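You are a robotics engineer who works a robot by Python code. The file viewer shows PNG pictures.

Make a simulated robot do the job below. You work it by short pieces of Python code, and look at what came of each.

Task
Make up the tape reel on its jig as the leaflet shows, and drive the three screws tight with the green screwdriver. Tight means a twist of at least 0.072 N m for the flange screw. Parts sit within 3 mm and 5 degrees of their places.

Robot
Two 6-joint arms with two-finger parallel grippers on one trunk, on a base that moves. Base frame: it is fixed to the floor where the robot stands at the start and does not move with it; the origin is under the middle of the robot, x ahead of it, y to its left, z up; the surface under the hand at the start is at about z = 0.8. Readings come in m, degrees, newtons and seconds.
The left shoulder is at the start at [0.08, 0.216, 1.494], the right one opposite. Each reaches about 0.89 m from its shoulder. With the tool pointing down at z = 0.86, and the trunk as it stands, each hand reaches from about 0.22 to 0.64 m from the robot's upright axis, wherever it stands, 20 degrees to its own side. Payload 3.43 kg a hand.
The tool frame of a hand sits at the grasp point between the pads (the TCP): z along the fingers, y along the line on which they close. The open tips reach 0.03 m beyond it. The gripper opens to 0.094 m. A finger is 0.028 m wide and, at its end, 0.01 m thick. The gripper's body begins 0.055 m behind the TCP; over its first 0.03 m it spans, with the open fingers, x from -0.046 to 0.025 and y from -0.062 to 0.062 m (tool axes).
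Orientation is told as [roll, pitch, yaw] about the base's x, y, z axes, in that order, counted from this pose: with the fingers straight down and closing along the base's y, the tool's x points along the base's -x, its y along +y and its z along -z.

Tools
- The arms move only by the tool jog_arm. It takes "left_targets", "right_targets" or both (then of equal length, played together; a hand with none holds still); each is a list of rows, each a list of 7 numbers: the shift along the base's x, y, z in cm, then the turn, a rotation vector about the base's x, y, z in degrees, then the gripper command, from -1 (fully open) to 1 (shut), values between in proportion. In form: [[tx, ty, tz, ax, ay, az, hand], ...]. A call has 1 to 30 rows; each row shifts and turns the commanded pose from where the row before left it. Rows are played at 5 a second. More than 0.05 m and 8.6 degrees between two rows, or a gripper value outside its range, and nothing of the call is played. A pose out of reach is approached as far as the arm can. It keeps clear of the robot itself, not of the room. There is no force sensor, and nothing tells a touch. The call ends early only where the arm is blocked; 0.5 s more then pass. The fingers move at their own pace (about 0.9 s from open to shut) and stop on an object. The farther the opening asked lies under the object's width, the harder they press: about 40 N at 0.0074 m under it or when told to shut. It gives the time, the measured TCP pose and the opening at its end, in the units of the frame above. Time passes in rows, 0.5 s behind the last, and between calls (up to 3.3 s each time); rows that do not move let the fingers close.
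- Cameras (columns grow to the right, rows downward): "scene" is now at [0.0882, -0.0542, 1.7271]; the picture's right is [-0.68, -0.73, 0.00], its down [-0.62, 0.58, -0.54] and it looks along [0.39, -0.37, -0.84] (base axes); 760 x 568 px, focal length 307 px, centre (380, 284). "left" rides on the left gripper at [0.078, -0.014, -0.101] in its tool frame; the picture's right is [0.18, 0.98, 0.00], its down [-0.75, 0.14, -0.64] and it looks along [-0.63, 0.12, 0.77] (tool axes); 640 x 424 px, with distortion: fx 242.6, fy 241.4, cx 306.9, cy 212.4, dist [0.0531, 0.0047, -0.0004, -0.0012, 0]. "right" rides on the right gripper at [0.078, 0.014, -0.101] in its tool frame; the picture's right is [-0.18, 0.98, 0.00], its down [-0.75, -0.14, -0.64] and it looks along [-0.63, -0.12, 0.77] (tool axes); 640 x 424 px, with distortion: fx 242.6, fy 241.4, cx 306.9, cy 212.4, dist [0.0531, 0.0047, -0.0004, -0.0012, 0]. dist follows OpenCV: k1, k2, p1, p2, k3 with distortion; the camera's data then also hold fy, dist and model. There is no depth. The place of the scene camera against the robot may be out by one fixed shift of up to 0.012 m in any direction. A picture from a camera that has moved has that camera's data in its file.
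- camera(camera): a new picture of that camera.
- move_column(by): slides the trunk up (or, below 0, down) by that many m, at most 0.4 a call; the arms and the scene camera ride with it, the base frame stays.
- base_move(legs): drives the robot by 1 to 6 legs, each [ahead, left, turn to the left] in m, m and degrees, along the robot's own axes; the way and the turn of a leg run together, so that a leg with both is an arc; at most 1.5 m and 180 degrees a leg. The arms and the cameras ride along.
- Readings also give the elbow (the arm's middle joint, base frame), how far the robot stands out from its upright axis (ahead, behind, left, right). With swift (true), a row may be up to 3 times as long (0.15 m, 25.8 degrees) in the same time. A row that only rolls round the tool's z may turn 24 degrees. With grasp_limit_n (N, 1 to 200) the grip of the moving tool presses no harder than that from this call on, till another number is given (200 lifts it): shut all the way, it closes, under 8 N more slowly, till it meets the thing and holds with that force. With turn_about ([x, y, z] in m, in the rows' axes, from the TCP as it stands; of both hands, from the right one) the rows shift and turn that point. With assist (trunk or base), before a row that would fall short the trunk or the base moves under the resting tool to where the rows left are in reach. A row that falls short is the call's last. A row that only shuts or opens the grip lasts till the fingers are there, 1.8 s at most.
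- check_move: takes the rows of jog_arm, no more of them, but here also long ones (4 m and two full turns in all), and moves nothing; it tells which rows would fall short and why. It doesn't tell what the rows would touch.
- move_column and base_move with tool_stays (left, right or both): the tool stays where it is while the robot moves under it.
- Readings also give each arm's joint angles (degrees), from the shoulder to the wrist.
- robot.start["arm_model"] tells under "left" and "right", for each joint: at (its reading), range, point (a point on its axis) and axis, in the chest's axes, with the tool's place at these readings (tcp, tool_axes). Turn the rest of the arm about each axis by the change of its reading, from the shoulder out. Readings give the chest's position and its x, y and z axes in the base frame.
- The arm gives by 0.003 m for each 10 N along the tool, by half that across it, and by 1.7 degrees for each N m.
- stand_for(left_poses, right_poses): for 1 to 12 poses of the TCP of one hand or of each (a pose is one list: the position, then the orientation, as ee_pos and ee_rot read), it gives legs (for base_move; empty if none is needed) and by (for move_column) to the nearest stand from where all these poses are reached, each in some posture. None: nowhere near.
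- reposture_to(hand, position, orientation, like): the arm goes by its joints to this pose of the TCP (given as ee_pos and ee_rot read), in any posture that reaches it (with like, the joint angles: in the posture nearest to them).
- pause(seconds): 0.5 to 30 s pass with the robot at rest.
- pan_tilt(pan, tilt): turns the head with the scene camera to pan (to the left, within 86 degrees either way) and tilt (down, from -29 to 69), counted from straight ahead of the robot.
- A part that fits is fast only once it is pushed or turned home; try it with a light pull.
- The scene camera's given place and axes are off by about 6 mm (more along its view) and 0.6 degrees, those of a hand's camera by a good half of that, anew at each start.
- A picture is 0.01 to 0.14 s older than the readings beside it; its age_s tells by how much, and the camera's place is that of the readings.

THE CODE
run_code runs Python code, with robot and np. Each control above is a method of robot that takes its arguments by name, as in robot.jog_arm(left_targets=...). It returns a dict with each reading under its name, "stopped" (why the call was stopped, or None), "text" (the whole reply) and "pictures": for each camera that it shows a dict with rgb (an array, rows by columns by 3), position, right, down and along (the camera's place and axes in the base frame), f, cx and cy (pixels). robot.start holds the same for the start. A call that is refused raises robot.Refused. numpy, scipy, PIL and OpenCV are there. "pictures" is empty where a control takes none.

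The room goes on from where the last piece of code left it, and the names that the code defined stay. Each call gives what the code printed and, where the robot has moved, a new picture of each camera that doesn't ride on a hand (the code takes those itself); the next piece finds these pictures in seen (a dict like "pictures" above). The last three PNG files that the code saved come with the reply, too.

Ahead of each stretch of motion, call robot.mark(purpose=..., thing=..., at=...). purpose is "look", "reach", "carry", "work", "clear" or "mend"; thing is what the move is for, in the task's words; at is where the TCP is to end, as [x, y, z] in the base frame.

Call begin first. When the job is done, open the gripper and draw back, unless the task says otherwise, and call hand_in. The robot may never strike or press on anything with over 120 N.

Request:
begin()

```text
The code runs in /workdir/runs/start0.
time: 0.0
left_ee_pos: [0.5458, -0.0259, 1.0299]
left_ee_rot: [0.0, 0.0, 0.2]
left_opening: 0.0938
left_joint angles: [-27.4, 29.0, 0.0, 74.8, 0.0, -103.8, 27.6]
left_elbow: [0.267, 0.1192, 1.1953]
right_ee_pos: [0.4161, -0.4431, 1.0279]
right_ee_rot: [0.0, 0.0, 0.1]
right_opening: 0.0939
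right_joint angles: [34.1, 10.0, 0.0, 103.2, 0.0, -113.2, -34.1]
right_elbow: [0.1609, -0.2735, 1.1425]
trunk travel left (down, up): [-0.825, 0.015]
robot x, y, heading: [-0.0012, 0.0002, -0.1]
stands out: [0.598, 0.332, 0.31, 0.505]
chest position: [0.0003, 0.0006, 1.4948]
chest axes: [[1.0, 0.0, -0.0002], [0.0, 1.0, 0.0001], [0.0002, -0.0001, 1.0]]
head pan, tilt: [-43.0, 57.4]
at 0 s; pictures: scene
```

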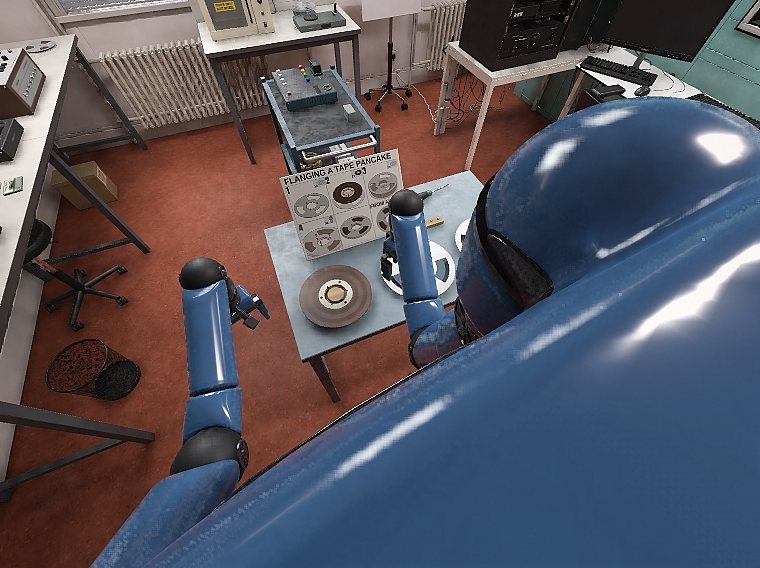

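```python
from PIL import Image
import json
print(robot.start.keys())
print(robot.start['text'])
print(robot.start['arm_model'])
def save(p,name,scale=1,crop=None):
    im=Image.fromarray(p['rgb'])
    if crop: im=im.crop(crop)
    if scale!=1: im=im.resize((int(im.width*scale),int(im.height*scale)),Image.LANCZOS)
    im.save(name)
P={}
for c in ['scene','left','right']:
    r=robot.camera(camera=c)
    P[c]=r['pictures'][c]
    print(c,{k:v for k,v in P[c].items() if k!='rgb'})
save(P['scene'],'s.png',4,(250,130,510,380))
save(P['left'],'l.png',2)
save(P['right'],'r.png',2)
```

```text
dict_keys(['stopped', 'text', 'time', 'left_ee_pos', 'left_ee_rot', 'left_opening', 'left_joint angles', 'left_elbow', 'right_ee_pos', 'right_ee_rot', 'right_opening', 'right_joint angles', 'right_elbow', 'trunk travel left (down, up)', 'robot x, y, heading', 'stands out', 'chest position', 'chest axes', 'head pan, tilt', 'pictures', 'arm_model'])
time: 0.0
left_ee_pos: [0.5458, -0.0259, 1.0299]
left_ee_rot: [0.0, 0.0, 0.2]
left_opening: 0.0938
left_joint angles: [-27.4, 29.0, 0.0, 74.8, 0.0, -103.8, 27.6]
left_elbow: [0.267, 0.1192, 1.1953]
right_ee_pos: [0.4161, -0.4431, 1.0279]
right_ee_rot: [0.0, 0.0, 0.1]
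right_opening: 0.0939
right_joint angles: [34.1, 10.0, 0.0, 103.2, 0.0, -113.2, -34.1]
right_elbow: [0.1609, -0.2735, 1.1425]
trunk travel left (down, up): [-0.825, 0.015]
robot x, y, heading: [-0.0012, 0.0002, -0.1]
stands out: [0.598, 0.332, 0.31, 0.505]
chest position: [0.0003, 0.0006, 1.4948]
chest axes: [[1.0, 0.0, -0.0002], [0.0, 1.0, 0.0001], [0.0002, -0.0001, 1.0]]
head pan, tilt: [-43.0, 57.4]
{'left': {'at': [-27.43, 29.0, 0.0, 74.78, 0.03, -103.77, 27.59], 'range': [[-107.0, 107.0], [-66.0, 124.0], [0.0, 0.0], [2.0, 147.0], [-164.0, 164.0], [-115.0, 115.0], [-172.0, 172.0]], 'point': [[0.0796, 0.2158, 0.1021], [0.0797, 0.2158, 0.0002], [0.1265, 0.1915, -0.0949], [0.2644, 0.1199, -0.2988], [0.3599, 0.0704, -0.3105], [0.546, -0.0262, -0.259], [0.546, -0.0263, -0.329]], 'axis': [[-0.0002, 0.0001, 1.0], [-0.4606, -0.8876, 0.0], [0.0, 0.0, 0.0], [-0.4606, -0.8876, 0.0], [-0.862, 0.4473, -0.2385], [-0.4607, -0.8875, 0.0005], [-0.0003, 0.0007, 1.0]], 'slides': [False, False, False, False, False, False, False], 'tcp': [0.5461, -0.0264, -0.464], 'tool_axes': [[-1.0, -0.0027, -0.0003], [-0.0027, 1.0, -0.0007], [0.0003, -0.0007, -1.0]]}, 'right': {'at': [34.12, 9.97, 0.0, 103.21, -0.01, -113.18, -34.12], 'range': [[-107.0, 107.0], [-66.0, 124.0], [0.0, 0.0], [2.0, 147.0], [-164.0, 164.0], [-115.0, 115.0], [-172.0, 172.0]], 'point': [[0.0796, -0.2155, 0.1021], [0.0797, -0.2155, 0.0002], [0.0953, -0.2261, -0.1068], [0.1619, -0.2712, -0.3503], [0.2513, -0.3317, -0.3443], [0.4156, -0.4431, -0.2592], [0.4156, -0.4431, -0.3292]], 'axis': [[0.0002, -0.0001, -1.0], [-0.561, -0.8278, 0.0], [0.0, 0.0, 0.0], [-0.561, -0.8278, 0.0], [0.7609, -0.5156, 0.3938], [-0.561, -0.8278, 0.0], [0.0002, -0.0002, -1.0]], 'slides': [False, False, False, False, False, False, False], 'tcp': [0.4156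, -0.4431, -0.4642], 'tool_axes': [[-1.0, 0.0001, -0.0002], [0.0001, 1.0, -0.0002], [0.0002, -0.0002, -1.0]]}}
scene {'position': array([ 0.0882, -0.0542,  1.7271]), 'right': array([-6.822e-01, -7.312e-01,  1.000e-04]), 'down': array([-0.6164,  0.5751, -0.5379]), 'along': array([ 0.3933, -0.367 , -0.843 ]), 'f': 306.7, 'cx': 380.0, 'cy': 284.0, 'age_s': 0.02}
left {'position': array([ 0.4682, -0.0415,  1.1299]), 'right': array([-0.1874,  0.9823, -0.0013]), 'down': array([0.7526, 0.1444, 0.6425]), 'along': array([ 0.6313,  0.1195, -0.7663]), 'f': 242.6, 'cx': 306.9, 'cy': 212.4, 'fy': 241.4, 'dist': array([ 0.0531,  0.0047, -0.0004, -0.0012,  0.    ]), 'model': 'radial', 'age_s': 0.032}
right {'position': array([ 0.3378, -0.4279,  1.1304]), 'right': array([1.834e-01, 9.830e-01, 1.000e-04]), 'down': array([ 0.7536, -0.1406,  0.6421]), 'along': array([ 0.6312, -0.1177, -0.7666]), 'f': 242.6, 'cx': 306.9, 'cy': 212.4, 'fy': 241.4, 'dist': array([ 0.0531,  0.0047, -0.0004, -0.0012,  0.    ]), 'model': 'radial', 'age_s': 0.04}
at 0 s; pictures: s.png, l.png, r.png
```

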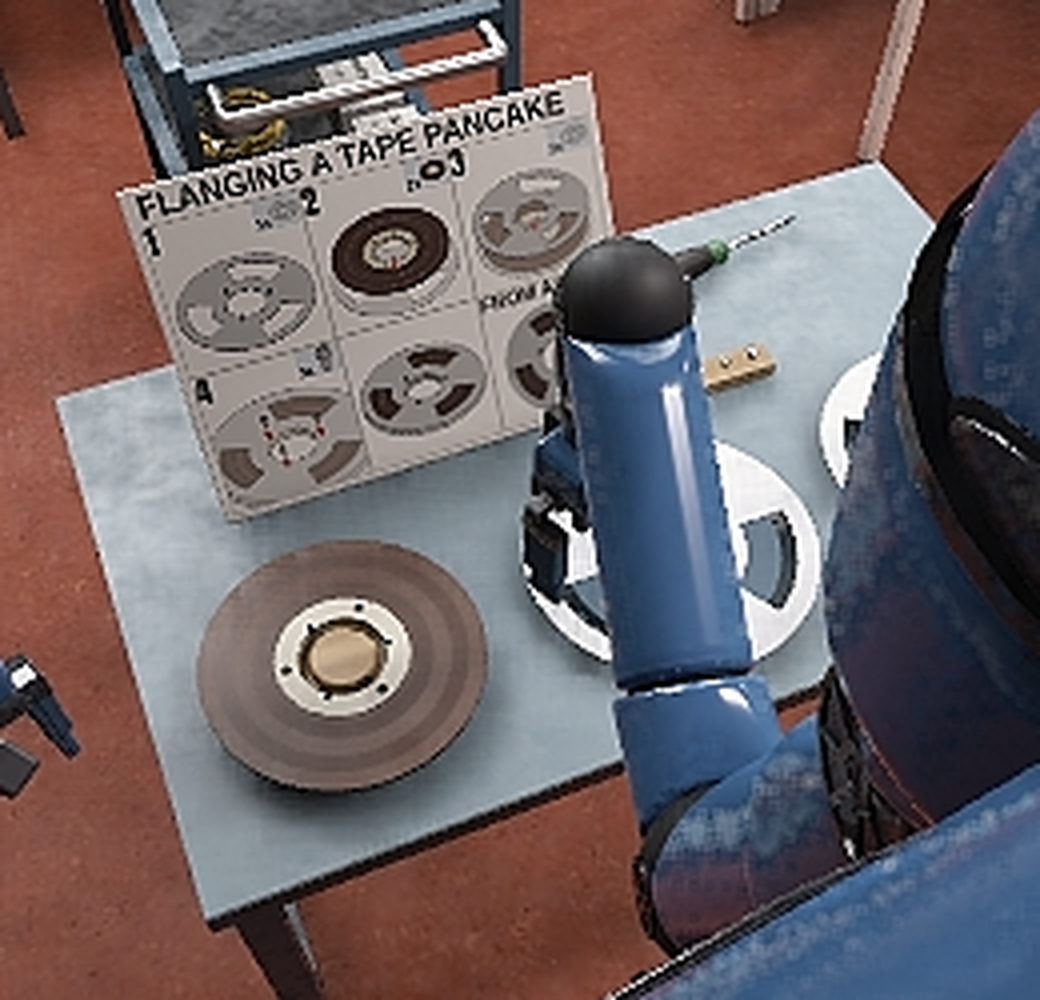

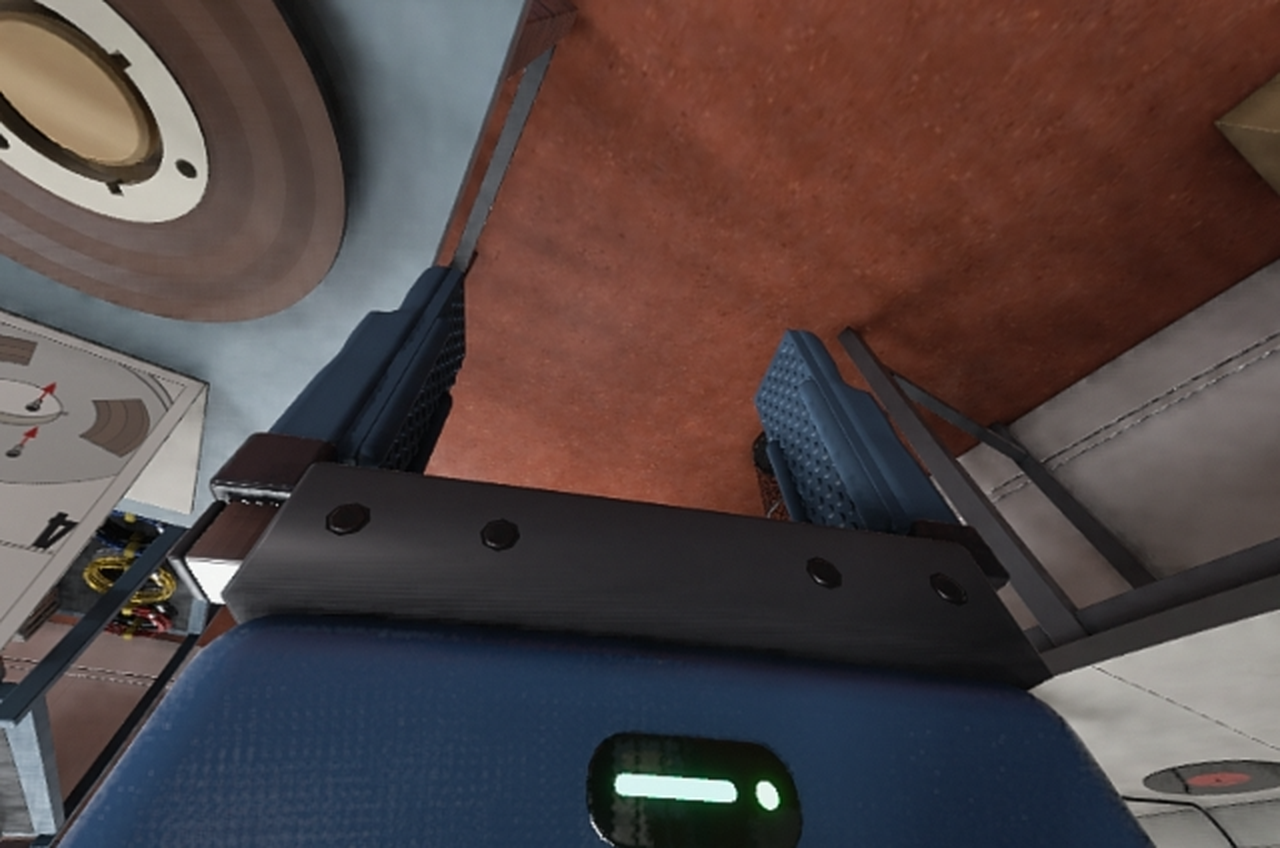

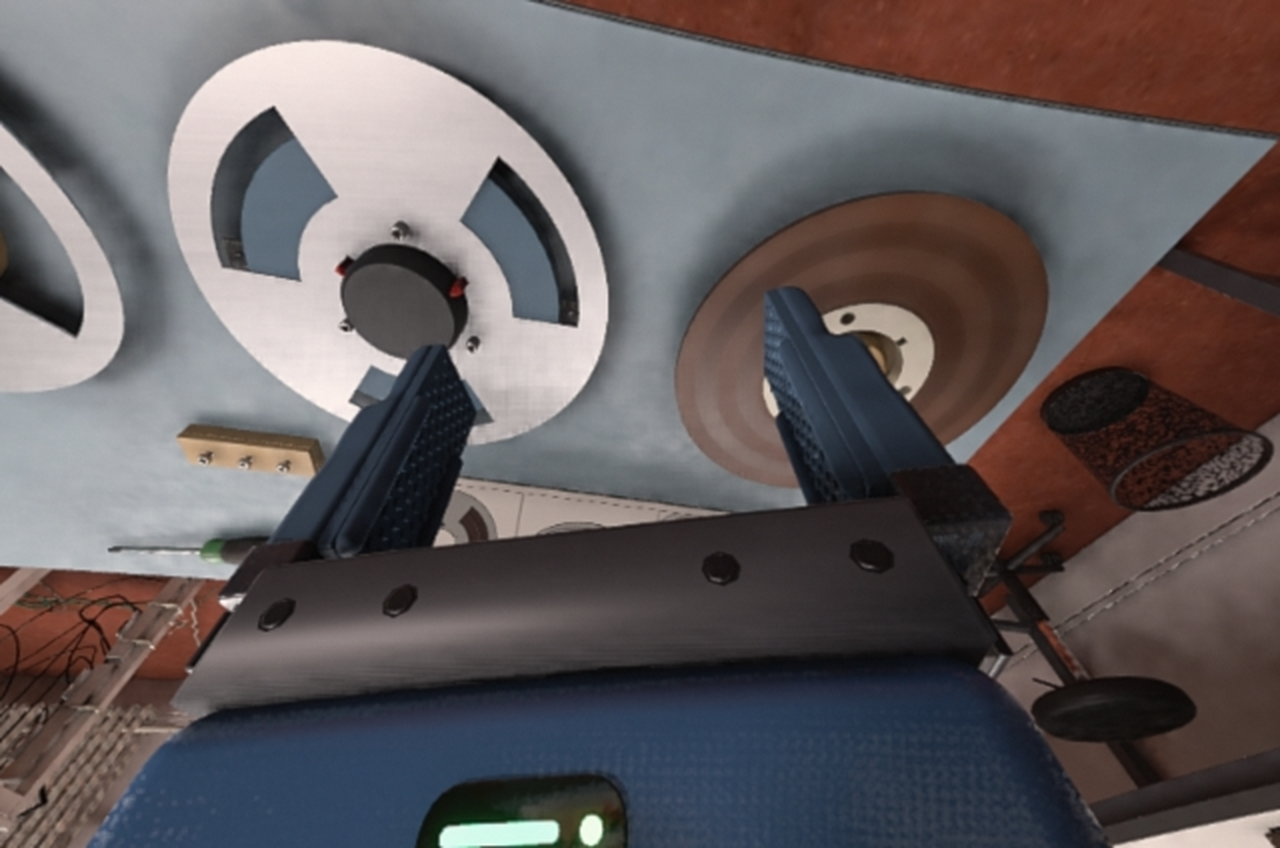

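```python
import cv2
from scipy.spatial.transform import Rotation as Rot
def camR(p): return np.array([p['right'],p['down'],p['along']])
def proj(p,X):
    X=np.asarray(X,float); sh=X.shape[:-1]
    Y=(X.reshape(-1,3)-p['position'])@camR(p).T
    x=Y[:,0]/Y[:,2]; y=Y[:,1]/Y[:,2]
    if 'dist' in p:
        k1,k2,p1,p2,k3=p['dist']; r2=x*x+y*y
        s=1+k1*r2+k2*r2*r2+k3*r2**3
        x,y=x*s+2*p1*x*y+p2*(r2+2*x*x), y*s+p1*(r2+2*y*y)+2*p2*x*y
    u=p['f']*x+p['cx']; v=p.get('fy',p['f'])*y+p['cy']
    u[Y[:,2]<=0]=-1e4
    return np.stack([u,v],-1).reshape(*sh,2)
def ray(p,uv):
    uv=np.asarray(uv,float).reshape(-1,2)
    xd=(uv[:,0]-p['cx'])/p['f']; yd=(uv[:,1]-p['cy'])/p.get('fy',p['f'])
    x,y=xd.copy(),yd.copy()
    if 'dist' in p:
        k1,k2,p1,p2,k3=p['dist']
        for i in range(30):
            r2=x*x+y*y; s=1+k1*r2+k2*r2*r2+k3*r2**3
            x=(xd-(2*p1*x*y+p2*(r2+2*x*x)))/s; y=(yd-(p1*(r2+2*y*y)+2*p2*x*y))/s
    d=np.stack([x,y,np.ones_like(x)],-1)@camR(p)
    return d/np.linalg.norm(d,axis=1,keepdims=True)
def onz(p,uv,z):
    d=ray(p,uv); t=(z-p['position'][2])/d[:,2]
    o=p['position']+d*t[:,None]
    return o[0] if np.ndim(uv)==1 else o
def topview(p,z,x0,x1,y0,y1,res=0.001,grid=0.05,name=None):
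    # up = +x, right = -y
    xs=np.arange(x1,x0,-res); ys=np.arange(y1,y0,-res)
    X=np.stack(list(np.meshgrid(xs,ys,indexing='ij'))+[np.full((len(xs),len(ys)),z)],-1)
    uv=proj(p,X).astype(np.float32)
    im=cv2.remap(p['rgb'],uv[...,0],uv[...,1],cv2.INTER_CUBIC)
    im=np.ascontiguousarray(im)
    if grid:
        for gx in np.arange(np.ceil(x0/grid)*grid,x1,grid):
            r=int(round((x1-gx)/res)); cv2.line(im,(0,r),(12,r),(255,255,0),1); cv2.putText(im,'%.3f'%gx,(14,r+4),0,0.4,(255,255,0),1)
            for gy in np.arange(np.ceil(y0/grid)*grid,y1,grid):
                c=int(round((y1-gy)/res)); cv2.drawMarker(im,(c,r),(0,255,0),0,5,1)
        for gy in np.arange(np.ceil(y0/grid)*grid,y1,grid):
            c=int(round((y1-gy)/res)); cv2.putText(im,'%.3f'%gy,(c-22,12),0,0.38,(255,255,0),1)
    if name: Image.fromarray(im).save(name)
    return im
topview(P['scene'],0.8,0.15,0.85,-1.05,-0.05,0.001,0.1,'t1.png')
topview(P['right'],0.8,0.15,0.85,-1.05,-0.05,0.001,0.1,'t2.png')
save(P['scene'],'s.png',8,(275,142,410,265))
```

```text
at 0 s; pictures: t1.png, t2.png, s.png
```

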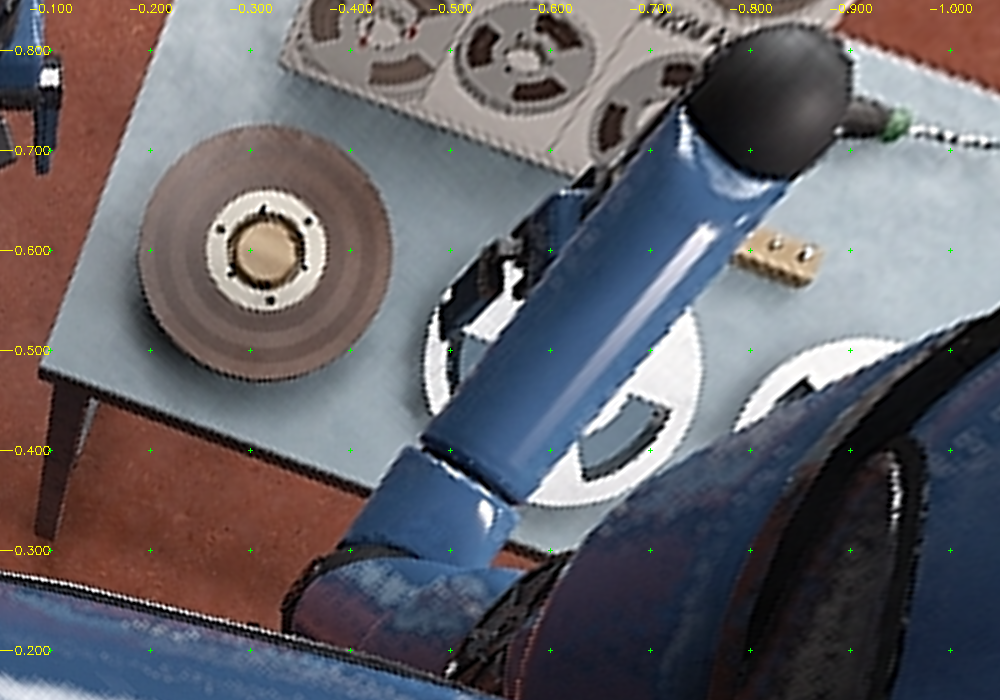

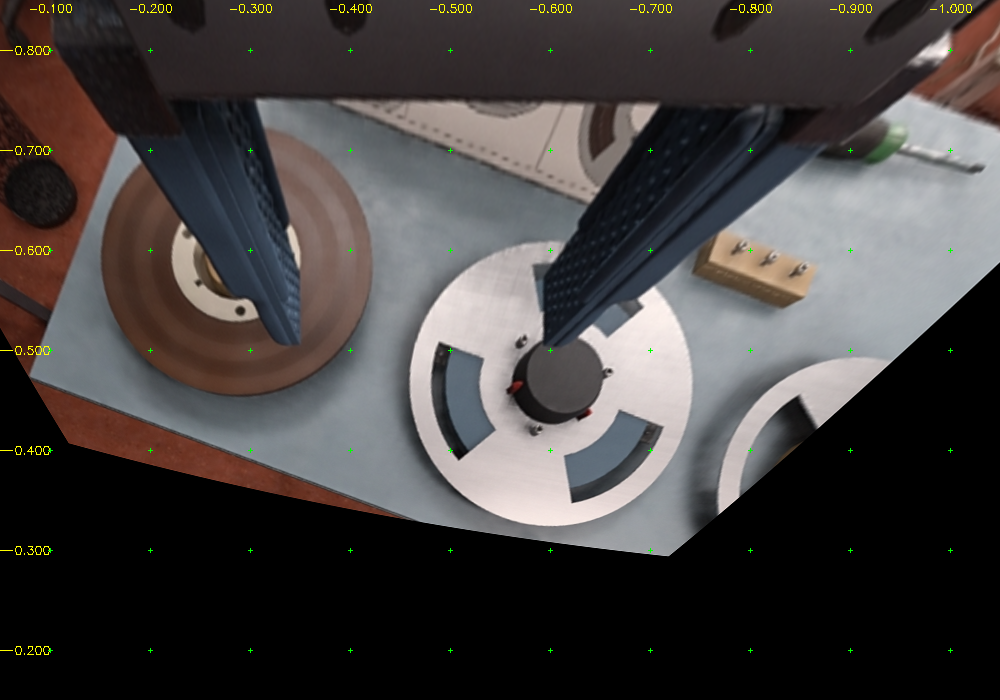

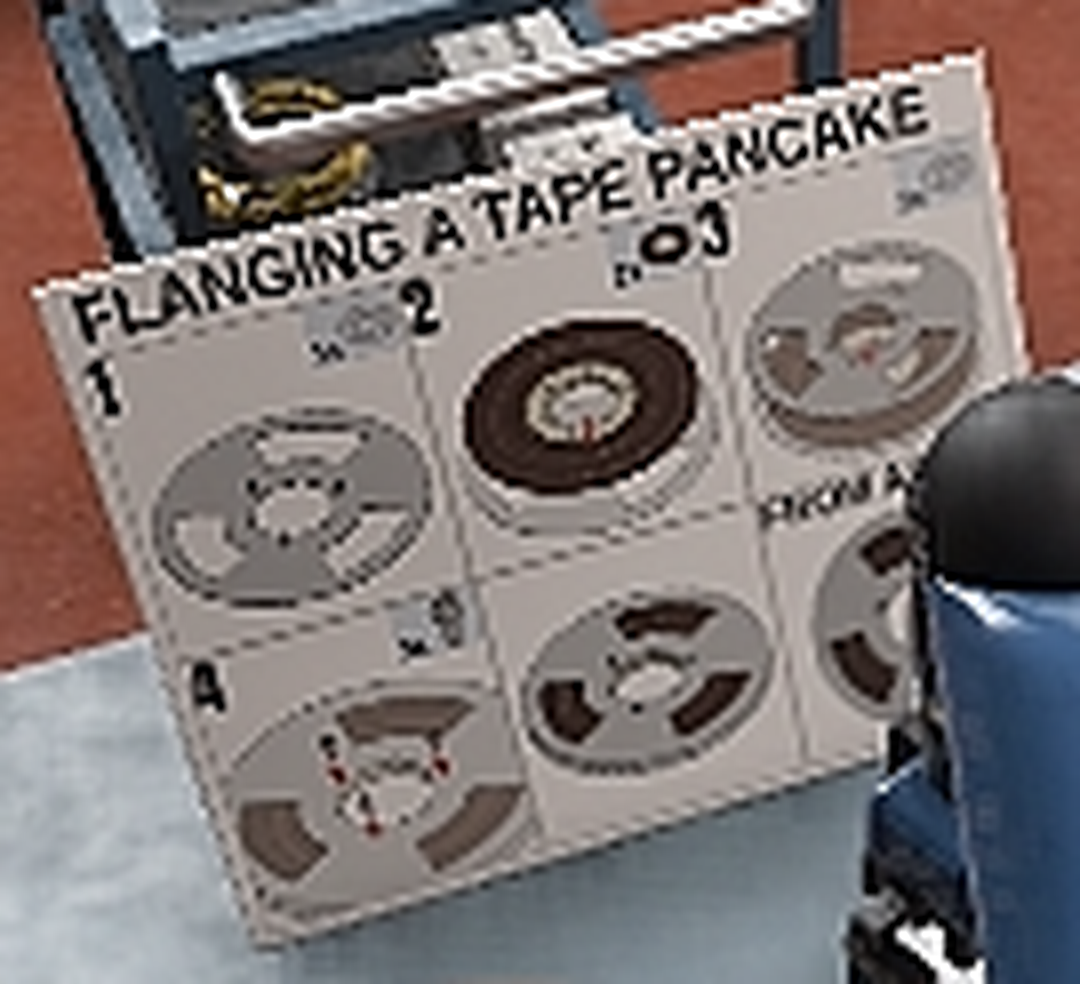

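```python
save(P['right'],'a.png',8,(150,90,270,200))
save(P['right'],'b.png',8,(40,190,190,300))
save(P['left'],'c.png',5,(0,0,200,290))
```

```text
at 0 s; pictures: a.png, b.png, c.png
```

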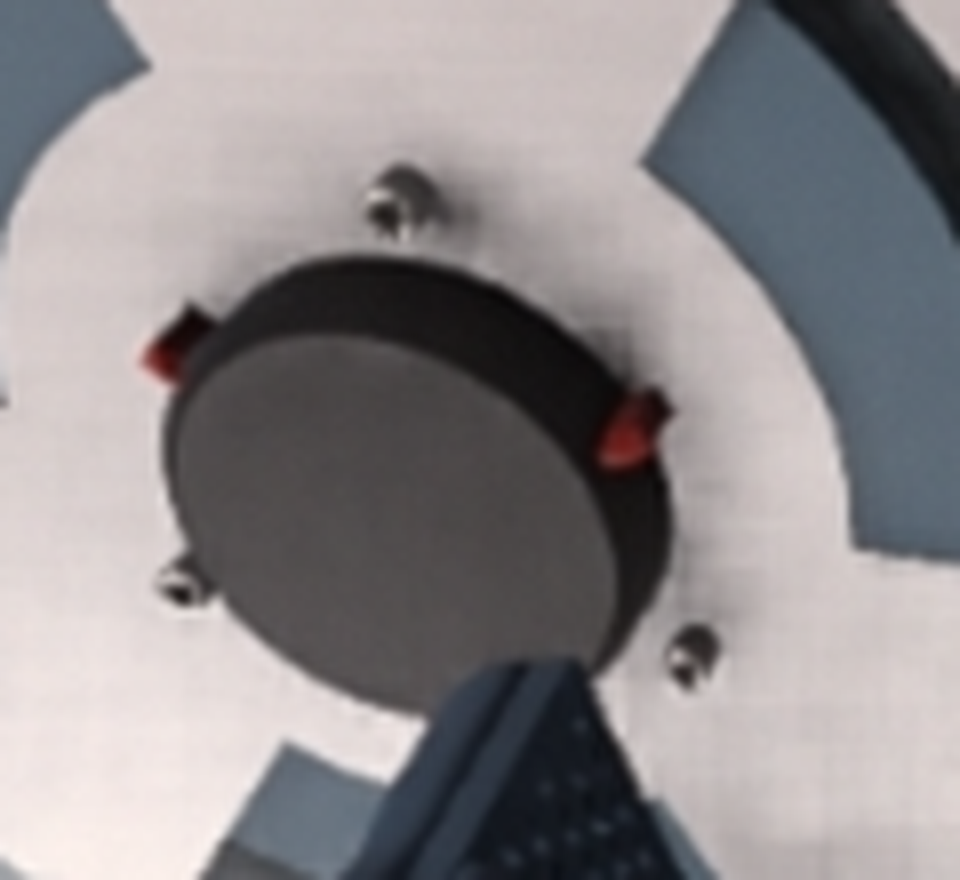

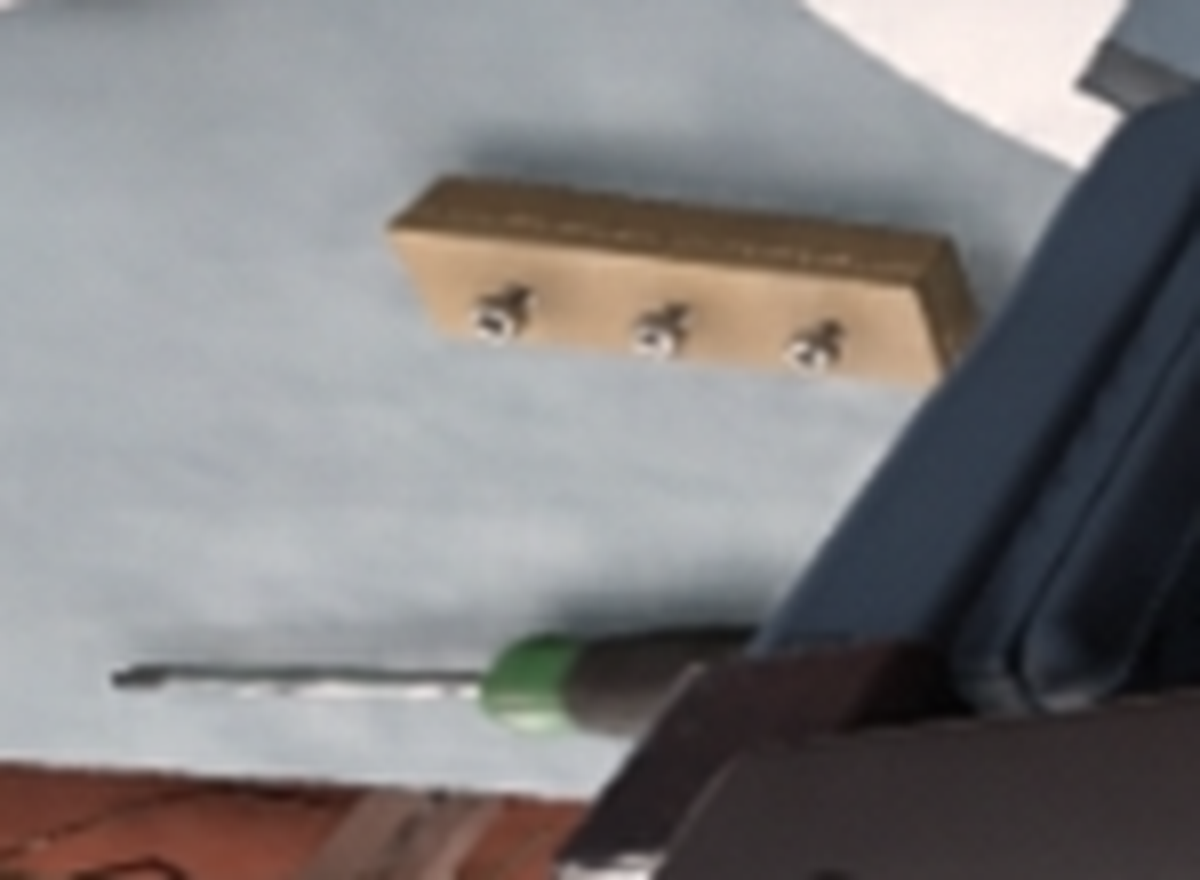

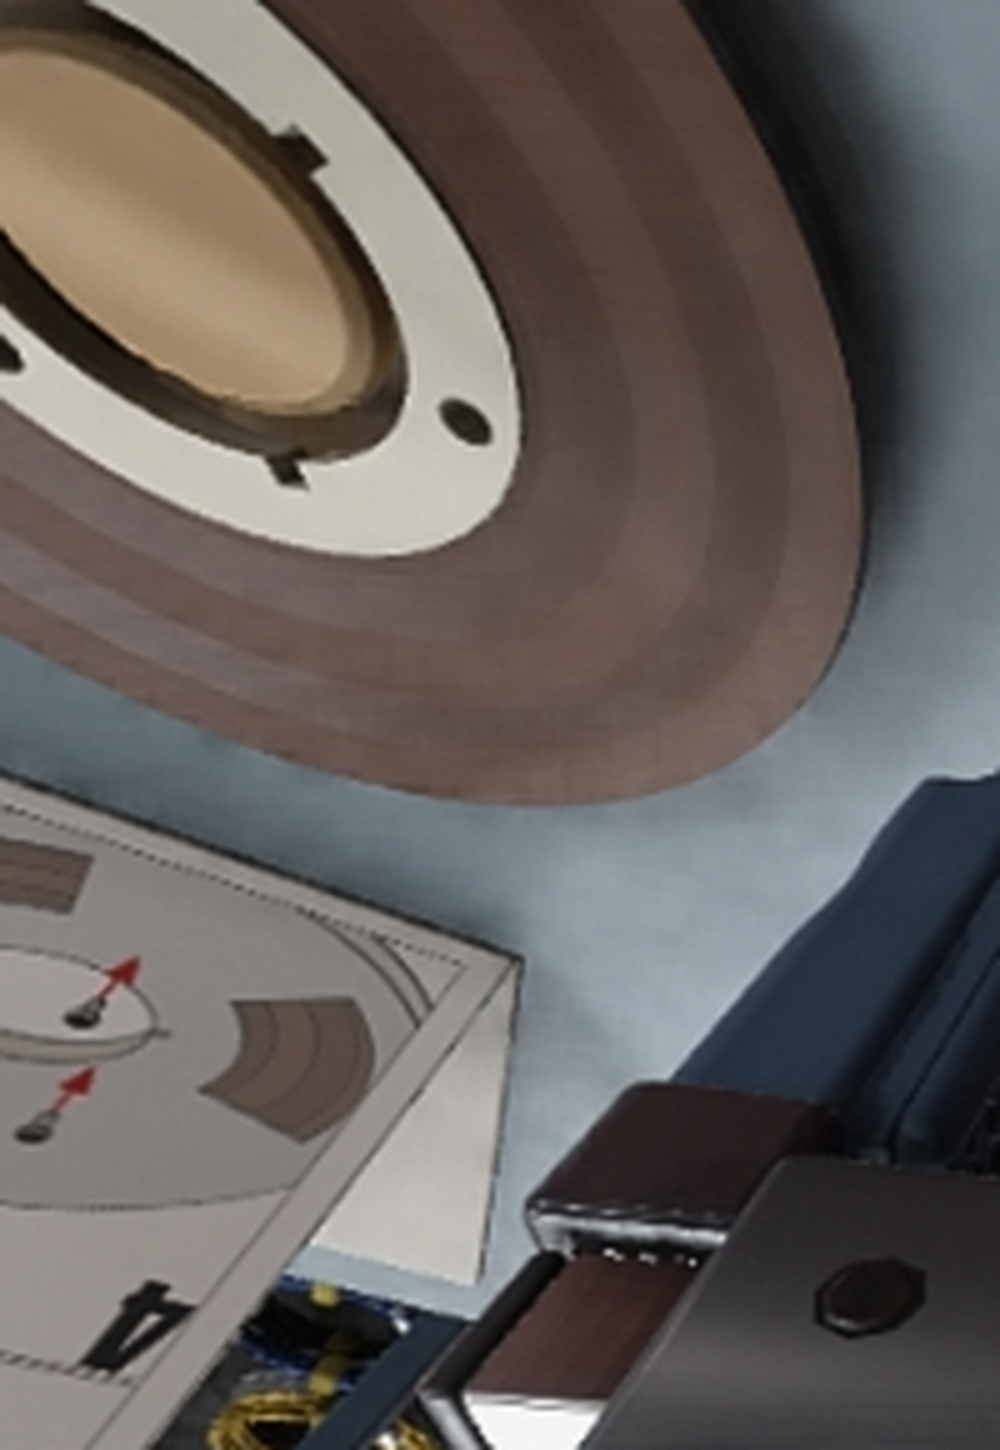

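```python
from scipy.optimize import least_squares
from scipy.ndimage import map_coordinates, gaussian_filter
def circ(c,r,th):
    th=np.asarray(th); return np.stack([c[0]+r*np.cos(th),c[1]+r*np.sin(th),c[2]+0*th],-1)
def edges(p,X,w=4,minstr=6,sig=0.7,pol=0):
    # X: ordered 3D points of a curve; find strongest colour edge along normal
    uv=proj(p,X); t=np.gradient(uv,axis=0); t/=np.linalg.norm(t,axis=1,keepdims=True)+1e-9
    n=np.stack([t[:,1],-t[:,0]],-1); s=np.arange(-w,w+.01,0.1)
    im=gaussian_filter(p['rgb'].astype(float),(sig,sig,0))
    pts=uv[:,None,:]+s[None,:,None]*n[:,None,:]
    def samp(q): return np.stack([map_coordinates(im[...,k],[q[...,1],q[...,0]],order=3,mode='nearest') for k in range(3)],-1)
    g=samp(pts+0.5*n[:,None,:])-samp(pts-0.5*n[:,None,:])
    G=np.linalg.norm(g,axis=-1) if pol==0 else pol*g.sum(-1)/1.73
    i=G.argmax(1); H,W=im.shape[:2]
    e=pts[np.arange(len(X)),i]
    ok=(G.max(1)>minstr)&(i>0)&(i<len(s)-1)&(e[:,0]>2)&(e[:,1]>2)&(e[:,0]<W-3)&(e[:,1]<H-3)
    return e[ok]
def circres(p,e,c,r):
    q=onz(p,e,c[2]); d=q[:,:2]-np.array(c[:2]); th=np.arctan2(d[:,1],d[:,0])
    a=proj(p,circ(c,r,th)); b=proj(p,circ(c,r,th+1e-3)); t=b-a; t/=np.linalg.norm(t,axis=1,keepdims=True)
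    return (e-a)[:,0]*t[:,1]-(e-a)[:,1]*t[:,0]
def fitcircle(views,c,r,ws=(6,3,2),fixz=False,fixr=False,arcs=None,verbose=True,pol=0):
    x=np.array([*c,r],float); free=[0,1]+([] if fixz else [2])+([] if fixr else [3])
    for w in ws:
        E=[]
        for k,p in enumerate(views):
            a=arcs[k] if arcs and arcs[k] is not None else [(0,360)]
            E.append(np.vstack([edges(p,circ(x[:3],x[3],np.radians(np.arange(a0,a1,1.5))),w,pol=pol) for a0,a1 in a]))
        def f(v):
            y=x.copy(); y[free]=v
            return np.concatenate([circres(p,e,y[:3],y[3]) for p,e in zip(views,E) if len(e)])
        s=least_squares(f,x[free],loss='cauchy',f_scale=0.4,x_scale=1e-3); x[free]=s.x
    if verbose: print(np.round(x,4),'n',[len(e) for e in E],'med',np.round(np.median(np.abs(s.fun)),2))
    return x
def tri(obs):
    A=np.zeros((3,3));b=np.zeros(3)
    for p,uv in obs:
        d=ray(p,uv)[0]; M=np.eye(3)-np.outer(d,d); A+=M; b+=M@p['position']
    X=np.linalg.solve(A,b)
    return X,[np.round(proj(p,X)-uv,1) for p,uv in obs]
S,L,R=P['scene'],P['left'],P['right']
print('hole',tri([(L,(465/5,422/5)),(R,(905/2,391/2)),(S,(250+287/4,130+670/4))]))
print('corner',tri([(R,(1276/2,139/2)),(S,(250+208/4,130+918/4))]))
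print('screw',tri([(R,(40+493/8,190+322/8)),(S,(250+753/4,130+353/4))]))
print('sd tip',tri([(R,(40+112/8,190+680/8)),(S,(250+795/4,130+217/4))]))
pc=fitcircle([S,L,R],(0.57,-0.3,0.84),0.12,ws=(10,5,3,2))
hb=fitcircle([S,L,R],pc[:3],0.057,ws=(4,3,2))
fl=fitcircle([S,R],(0.46,-0.595,0.815),0.133,ws=(8,5,3,2))
```

```text
hole (array([ 0.58776045, -0.257231  ,  0.83610711]), [array([-4.6,  7.3]), array([-0.5,  0.2]), array([0.5, 2.9])])
corner (array([ 0.47274467, -0.09118298,  0.8127615 ]), [array([-1.1,  4.4]), array([0.8, 1.1])])
screw (array([ 0.59559076, -0.86706638,  0.78825977]), [array([1.8, 1.2]), array([0.8, 0.3])])
sd tip (array([ 0.71360536, -1.08009133,  0.77376332]), [array([1.9, 0.9]), array([0.8, 0.2])])
[ 0.572  -0.3014  0.8492  0.1204] n [240, 32, 101] med 0.2
[ 0.5703 -0.3007  0.8536  0.0562] n [240, 52, 76] med 0.14
[ 0.4493 -0.5776  0.8439  0.1229] n [152, 222] med 0.3
at 0 s; pictures: none, as the robot has not moved
```

```python
a=onz(R,(1276/2,139/2),0.8); b=onz(R,(540/2,1/2),0.8); print(a,b,np.degrees(np.arctan2(*(a-b)[[1,0]]))-90)
a2=onz(S,(250+208/4,130+918/4),0.8); b2=onz(S,(250+825/4,130+683/4),0.8); print(a2,b2,np.degrees(np.arctan2(*(a2-b2)[[1,0]]))-90)
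print('back corners',onz(S,(250+57/4,130+398/4),0.8),onz(S,(250+878/4,130+163/4),0.8))
pc=fitcircle([L,R],(0.572,-0.3,0.85),0.12,ws=(6,5,3,2),arcs=[[(-20,150)],[(40,270)]])
hb=fitcircle([L,R],(0.5703,-0.3,0.853),0.057,ws=(4,3,2))
for z in (0.83,0.84,0.85):
    topview(L,z,0.5,0.65,-0.38,-0.22,0.0003,0.02,'t%d.png'%int(z*100))
AM=robot.start['arm_model']
JI=[0,1,3,4,5,6]
def fk(hand,q,chest=None,allpts=False):
    m=AM[hand]; Rm=np.eye(3); t=np.zeros(3); pts=[]
    for j in range(7):
        p=np.array(m['point'][j]); pts.append(Rm@p+t)
        if j==2: continue
        ax=np.array(m['axis'][j]); ax=ax/np.linalg.norm(ax)
        Rj=Rot.from_rotvec(ax*np.radians(q[j]-m['at'][j])).as_matrix()
        t=t+Rm@(p-Rj@p); Rm=Rm@Rj
    pos=Rm@np.array(m['tcp'])+t; Rt=Rm@np.array(m['tool_axes']).T
    if chest is not None:
        cp,cR=chest; pos=cR@pos+cp; Rt=cR@Rt; pts=[cR@p+cp for p in pts]
    return (pos,Rt,np.array(pts)) if allpts else (pos,Rt)
R0=np.diag([-1.,1,-1])
def rpy2R(r): return Rot.from_euler('xyz',r,degrees=True).as_matrix()@R0
def R2rpy(M): return Rot.from_matrix(M@R0).as_euler('xyz',degrees=True)
def ik(hand,pos,Rt,chest,q0=None):
    m=AM[hand]; q=np.array(m['at'] if q0 is None else q0,float)
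    lo=np.array([m['range'][j][0] for j in JI]); hi=np.array([m['range'][j][1] for j in JI])
    def f(v):
        qq=q.copy(); qq[JI]=v; p,M=fk(hand,qq,chest)
        return np.r_[(p-pos)*10,Rot.from_matrix(M@Rt.T).as_rotvec()]
    s=least_squares(f,np.clip(q[JI],lo+.01,hi-.01),bounds=(lo,hi),x_scale=30)
    q[JI]=s.x
    return q,np.linalg.norm(s.fun)
print(fk('left',AM['left']['at']))
```

```text
[ 0.47349495 -0.07949102  0.8       ] [ 0.33024991 -0.4637791   0.8       ] -20.44315769955176
[ 0.48268973 -0.09171338  0.8       ] [ 0.29015774 -0.60404878  0.8       ] -20.59586262705143
back corners [ 1.03123171 -0.29387898  0.8       ] [ 0.69513673 -1.19479733  0.8       ]
[ 0.5777 -0.3045  0.8469  0.1237] n [29, 62] med 0.68
[ 0.572  -0.2987  0.852   0.0559] n [45, 83] med 0.73
(array([ 0.5461, -0.0264, -0.464 ]), array([[-1.0e+00, -2.7e-03,  3.0e-04],
       [-2.7e-03,  1.0e+00, -7.0e-04],
       [-3.0e-04, -7.0e-04, -1.0e+00]]))
at 0 s; pictures: t83.png, t84.png, t85.png
```

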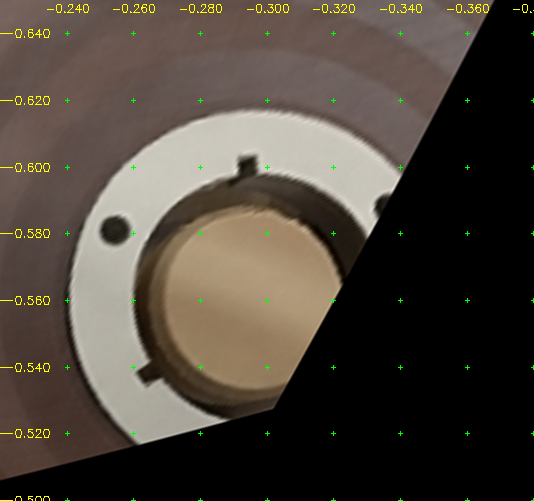

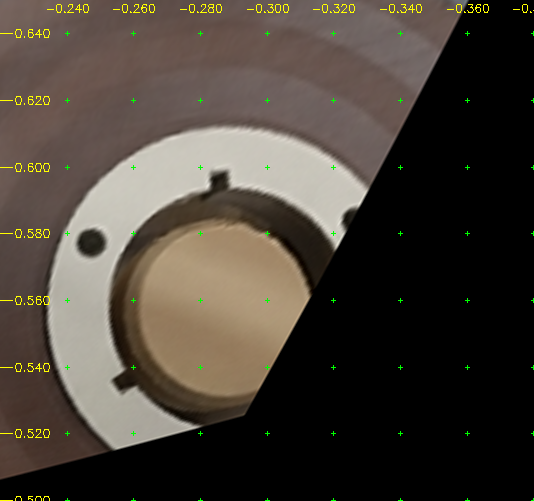

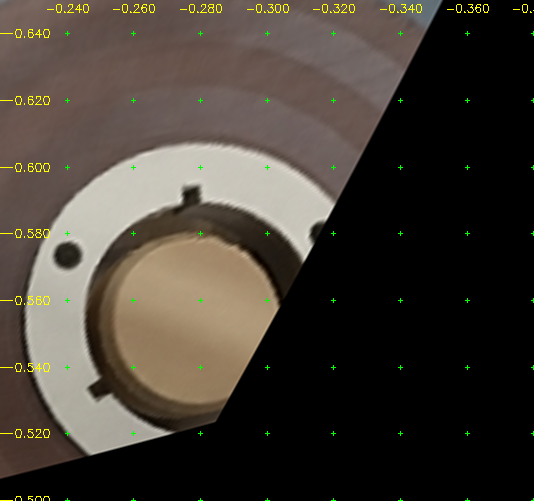

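```python
for tgt in [(0.30,-0.05,0.80),(0.22,-0.05,0.78),(0.16,-0.05,0.75)]:
    d=(np.array(tgt)-np.array([0.4161,-0.4431,1.0279]))*100
    try:
        r=robot.check_move(right_targets=[[*d,0,0,0,-1]]); print(tgt,r['text'])
    except Exception as e: print('ERR',e)
HD=np.radians(-20.5)
U=np.array([np.cos(HD),np.sin(HD),0]); V=np.array([-np.sin(HD),np.cos(HD),0]); Z=np.array([0,0,1.])
TR=np.array([U,V,Z]).T
def T2B(p): return TR@np.array(p,float)
def B2T(p): return np.array(p,float)@TR
def chestat(u0,v0,dz=0): return (T2B([u0,v0,1.4948+dz]),TR)
def Rdown(yaw): return rpy2R([0,0,yaw-20.5])
for u0 in (0.18,0.22,0.26):
  for dz in (0,-0.1,-0.2,-0.3):
    ch=chestat(u0,-0.39,dz); out=[]
    for nm,h,p,yaw in [('pcL','left',(0.633,0.06,0.85),-90),('pcR','right',(0.633,-0.222,0.85),90),('jigL','left',(0.639,-0.253,0.85),-90),('fl','right',(0.63,-0.595,0.85),0),('scr','right',(0.82,-0.548,0.85),0),('sd','right',(0.975,-0.57,0.833),90),('drv','left',(0.639,-0.393,0.99),0)]:
        q,e=ik(h,T2B(p),Rdown(yaw),ch); out.append('%s %.2f e%.0f w%.0f'%(nm,e,q[3],q[5]))
    print(u0,dz,' | '.join(out))
```

```text
(0.3, -0.05, 0.8) every row is in reach
(0.22, -0.05, 0.78) every row is in reach
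(0.16, -0.05, 0.75) right hand would fall short: row 1 (row 1: the arm would meet the robot's body; short by 0.084 m and 0.0 degrees; no clear posture reaches the last pose from here; it does with the base 0.0 m ahead and 0.1 to the left; it does with the tool turned by [-21.0, 21.0, 0.0] degrees about the base axes; with assist the robot looks for a place from which the rows are in reach)
0.18 0 pcL 0.00 e61 w-78 | pcR 0.05 e12 w-54 | jigL 0.00 e75 w-81 | fl 0.00 e78 w-82 | scr 0.17 e12 w-49 | sd 1.10 e12 w-24 | drv 0.00 e91 w-104
0.18 -0.1 pcL 0.00 e84 w-97 | pcR 0.00 e57 w-88 | jigL 0.00 e95 w-100 | fl 0.00 e98 w-100 | scr 0.00 e44 w-82 | sd 0.66 e12 w-38 | drv 0.13 e108 w-115
0.18 -0.2 pcL 0.00 e98 w-114 | pcR 0.00 e75 w-106 | jigL 0.05 e111 w-115 | fl 0.06 e114 w-115 | scr 0.00 e66 w-102 | sd 0.38 e12 w-56 | drv 0.43 e125 w-115
0.18 -0.3 pcL 0.31 e118 w-115 | pcR 0.15 e90 w-115 | jigL 0.35 e129 w-115 | fl 0.36 e133 w-115 | scr 0.06 e79 w-115 | sd 0.23 e12 w-72 | drv 0.71 e136 w-115
0.22 0 pcL 0.00 e70 w-80 | pcR 0.00 e34 w-67 | jigL 0.00 e82 w-83 | fl 0.00 e86 w-83 | scr 0.00 e15 w-58 | sd 0.85 e12 w-28 | drv 0.00 e98 w-106
0.22 -0.1 pcL 0.00 e91 w-99 | pcR 0.00 e66 w-91 | jigL 0.00 e102 w-101 | fl 0.00 e105 w-101 | scr 0.00 e61 w-89 | sd 0.43 e12 w-46 | drv 0.16 e115 w-115
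0.22 -0.2 pcL 0.03 e106 w-115 | pcR 0.00 e82 w-109 | jigL 0.07 e118 w-115 | fl 0.07 e121 w-115 | scr 0.00 e78 w-107 | sd 0.19 e12 w-65 | drv 0.46 e132 w-115
0.22 -0.3 pcL 0.34 e125 w-115 | pcR 0.21 e100 w-115 | jigL 0.37 e137 w-115 | fl 0.37 e140 w-115 | scr 0.18 e95 w-115 | sd 0.05 e12 w-81 | drv 0.75 e144 w-115
0.26 0 pcL 0.00 e77 w-82 | pcR 0.00 e47 w-73 | jigL 0.00 e89 w-83 | fl 0.00 e92 w-83 | scr 0.00 e47 w-73 | sd 0.61 e12 w-33 | drv 0.00 e104 w-107
0.26 -0.1 pcL 0.00 e97 w-100 | pcR 0.00 e73 w-94 | jigL 0.00 e108 w-101 | fl 0.00 e111 w-101 | scr 0.00 e73 w-94 | sd 0.24 e12 w-54 | drv 0.18 e122 w-115
0.26 -0.2 pcL 0.05 e113 w-115 | pcR 0.00 e89 w-111 | jigL 0.07 e125 w-115 | fl 0.07 e128 w-115 | scr 0.00 e88 w-111 | sd 0.01 e12 w-74 | drv 0.48 e139 w-115
0.26 -0.3 pcL 0.36 e132 w-115 | pcR 0.26 e107 w-115 | jigL 0.37 e143 w-115 | fl 0.37 e146 w-115 | scr 0.25 e107 w-115 | sd 0.00 e46 w-101 | drv 0.79 e147 w-115
at 0 s; pictures: scene
```

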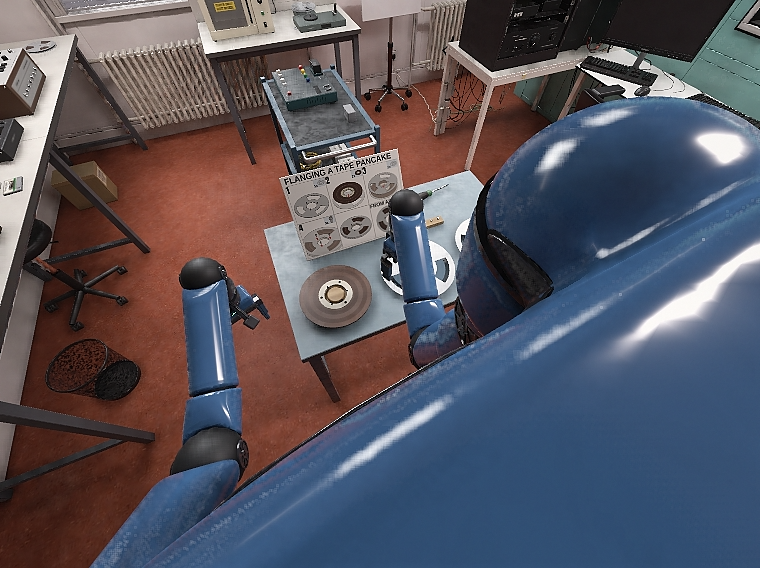

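```python
LOG=[]   # all pictures with readings
def snap(tag,cams=('scene','left','right')):
    out={}
    for c in cams:
        r=robot.camera(camera=c); p=r['pictures'][c]
        p['tag']=tag; p['cam']=c; p['rd']={k:v for k,v in r.items() if k not in('pictures','text')}
        out[c]=p; LOG.append(p)
    return out
robot.mark(purpose='look',thing='the jig and the leaflet',at=[0.18,-0.95,1.03])
r=robot.pan_tilt(pan=0,tilt=58)
robot.mark(purpose='reach',thing='the tape pancake on the table',at=[0.44,-0.61,1.03])
r=robot.base_move(legs=[[0.01,-0.40,-20.5]]); print(r['text'])
P1=snap('mid')
print(P1['left']['rd'].keys())
save(P1['scene'],'s.png',3,(180,90,580,400))
save(P1['left'],'l.png',2)
save(P1['right'],'r.png',2)
```

```text
time: 4.6
left_ee_pos: [0.4411, -0.6068, 1.0301]
left_ee_rot: [-0.2, 0.1, -20.5]
left_opening: 0.0938
left_joint angles: [-27.4, 29.0, 0.0, 74.8, 0.0, -103.8, 27.6]
left_elbow: [0.2289, -0.3716, 1.1972]
right_ee_pos: [0.1717, -0.9516, 1.03]
right_ee_rot: [0.0, 0.0, -20.6]
right_opening: 0.0939
right_joint angles: [34.1, 10.0, 0.0, 103.2, 0.0, -113.2, -34.1]
right_elbow: [-0.0022, -0.7009, 1.1442]
trunk travel left (down, up): [-0.825, 0.015]
robot x, y, heading: [-0.0559, -0.3913, -20.7]
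stands out: [0.597, 0.359, 0.366, 0.504]
chest position: [-0.0604, -0.3883, 1.4931]
chest axes: [[0.9357, -0.3528, 0.0001], [0.3528, 0.9357, -0.0018], [0.0005, 0.0017, 1.0]]
head pan, tilt: [0.0, 58.0]
dict_keys(['stopped', 'taken'])
at 5 s; pictures: scene, s.png, l.png, r.png
```

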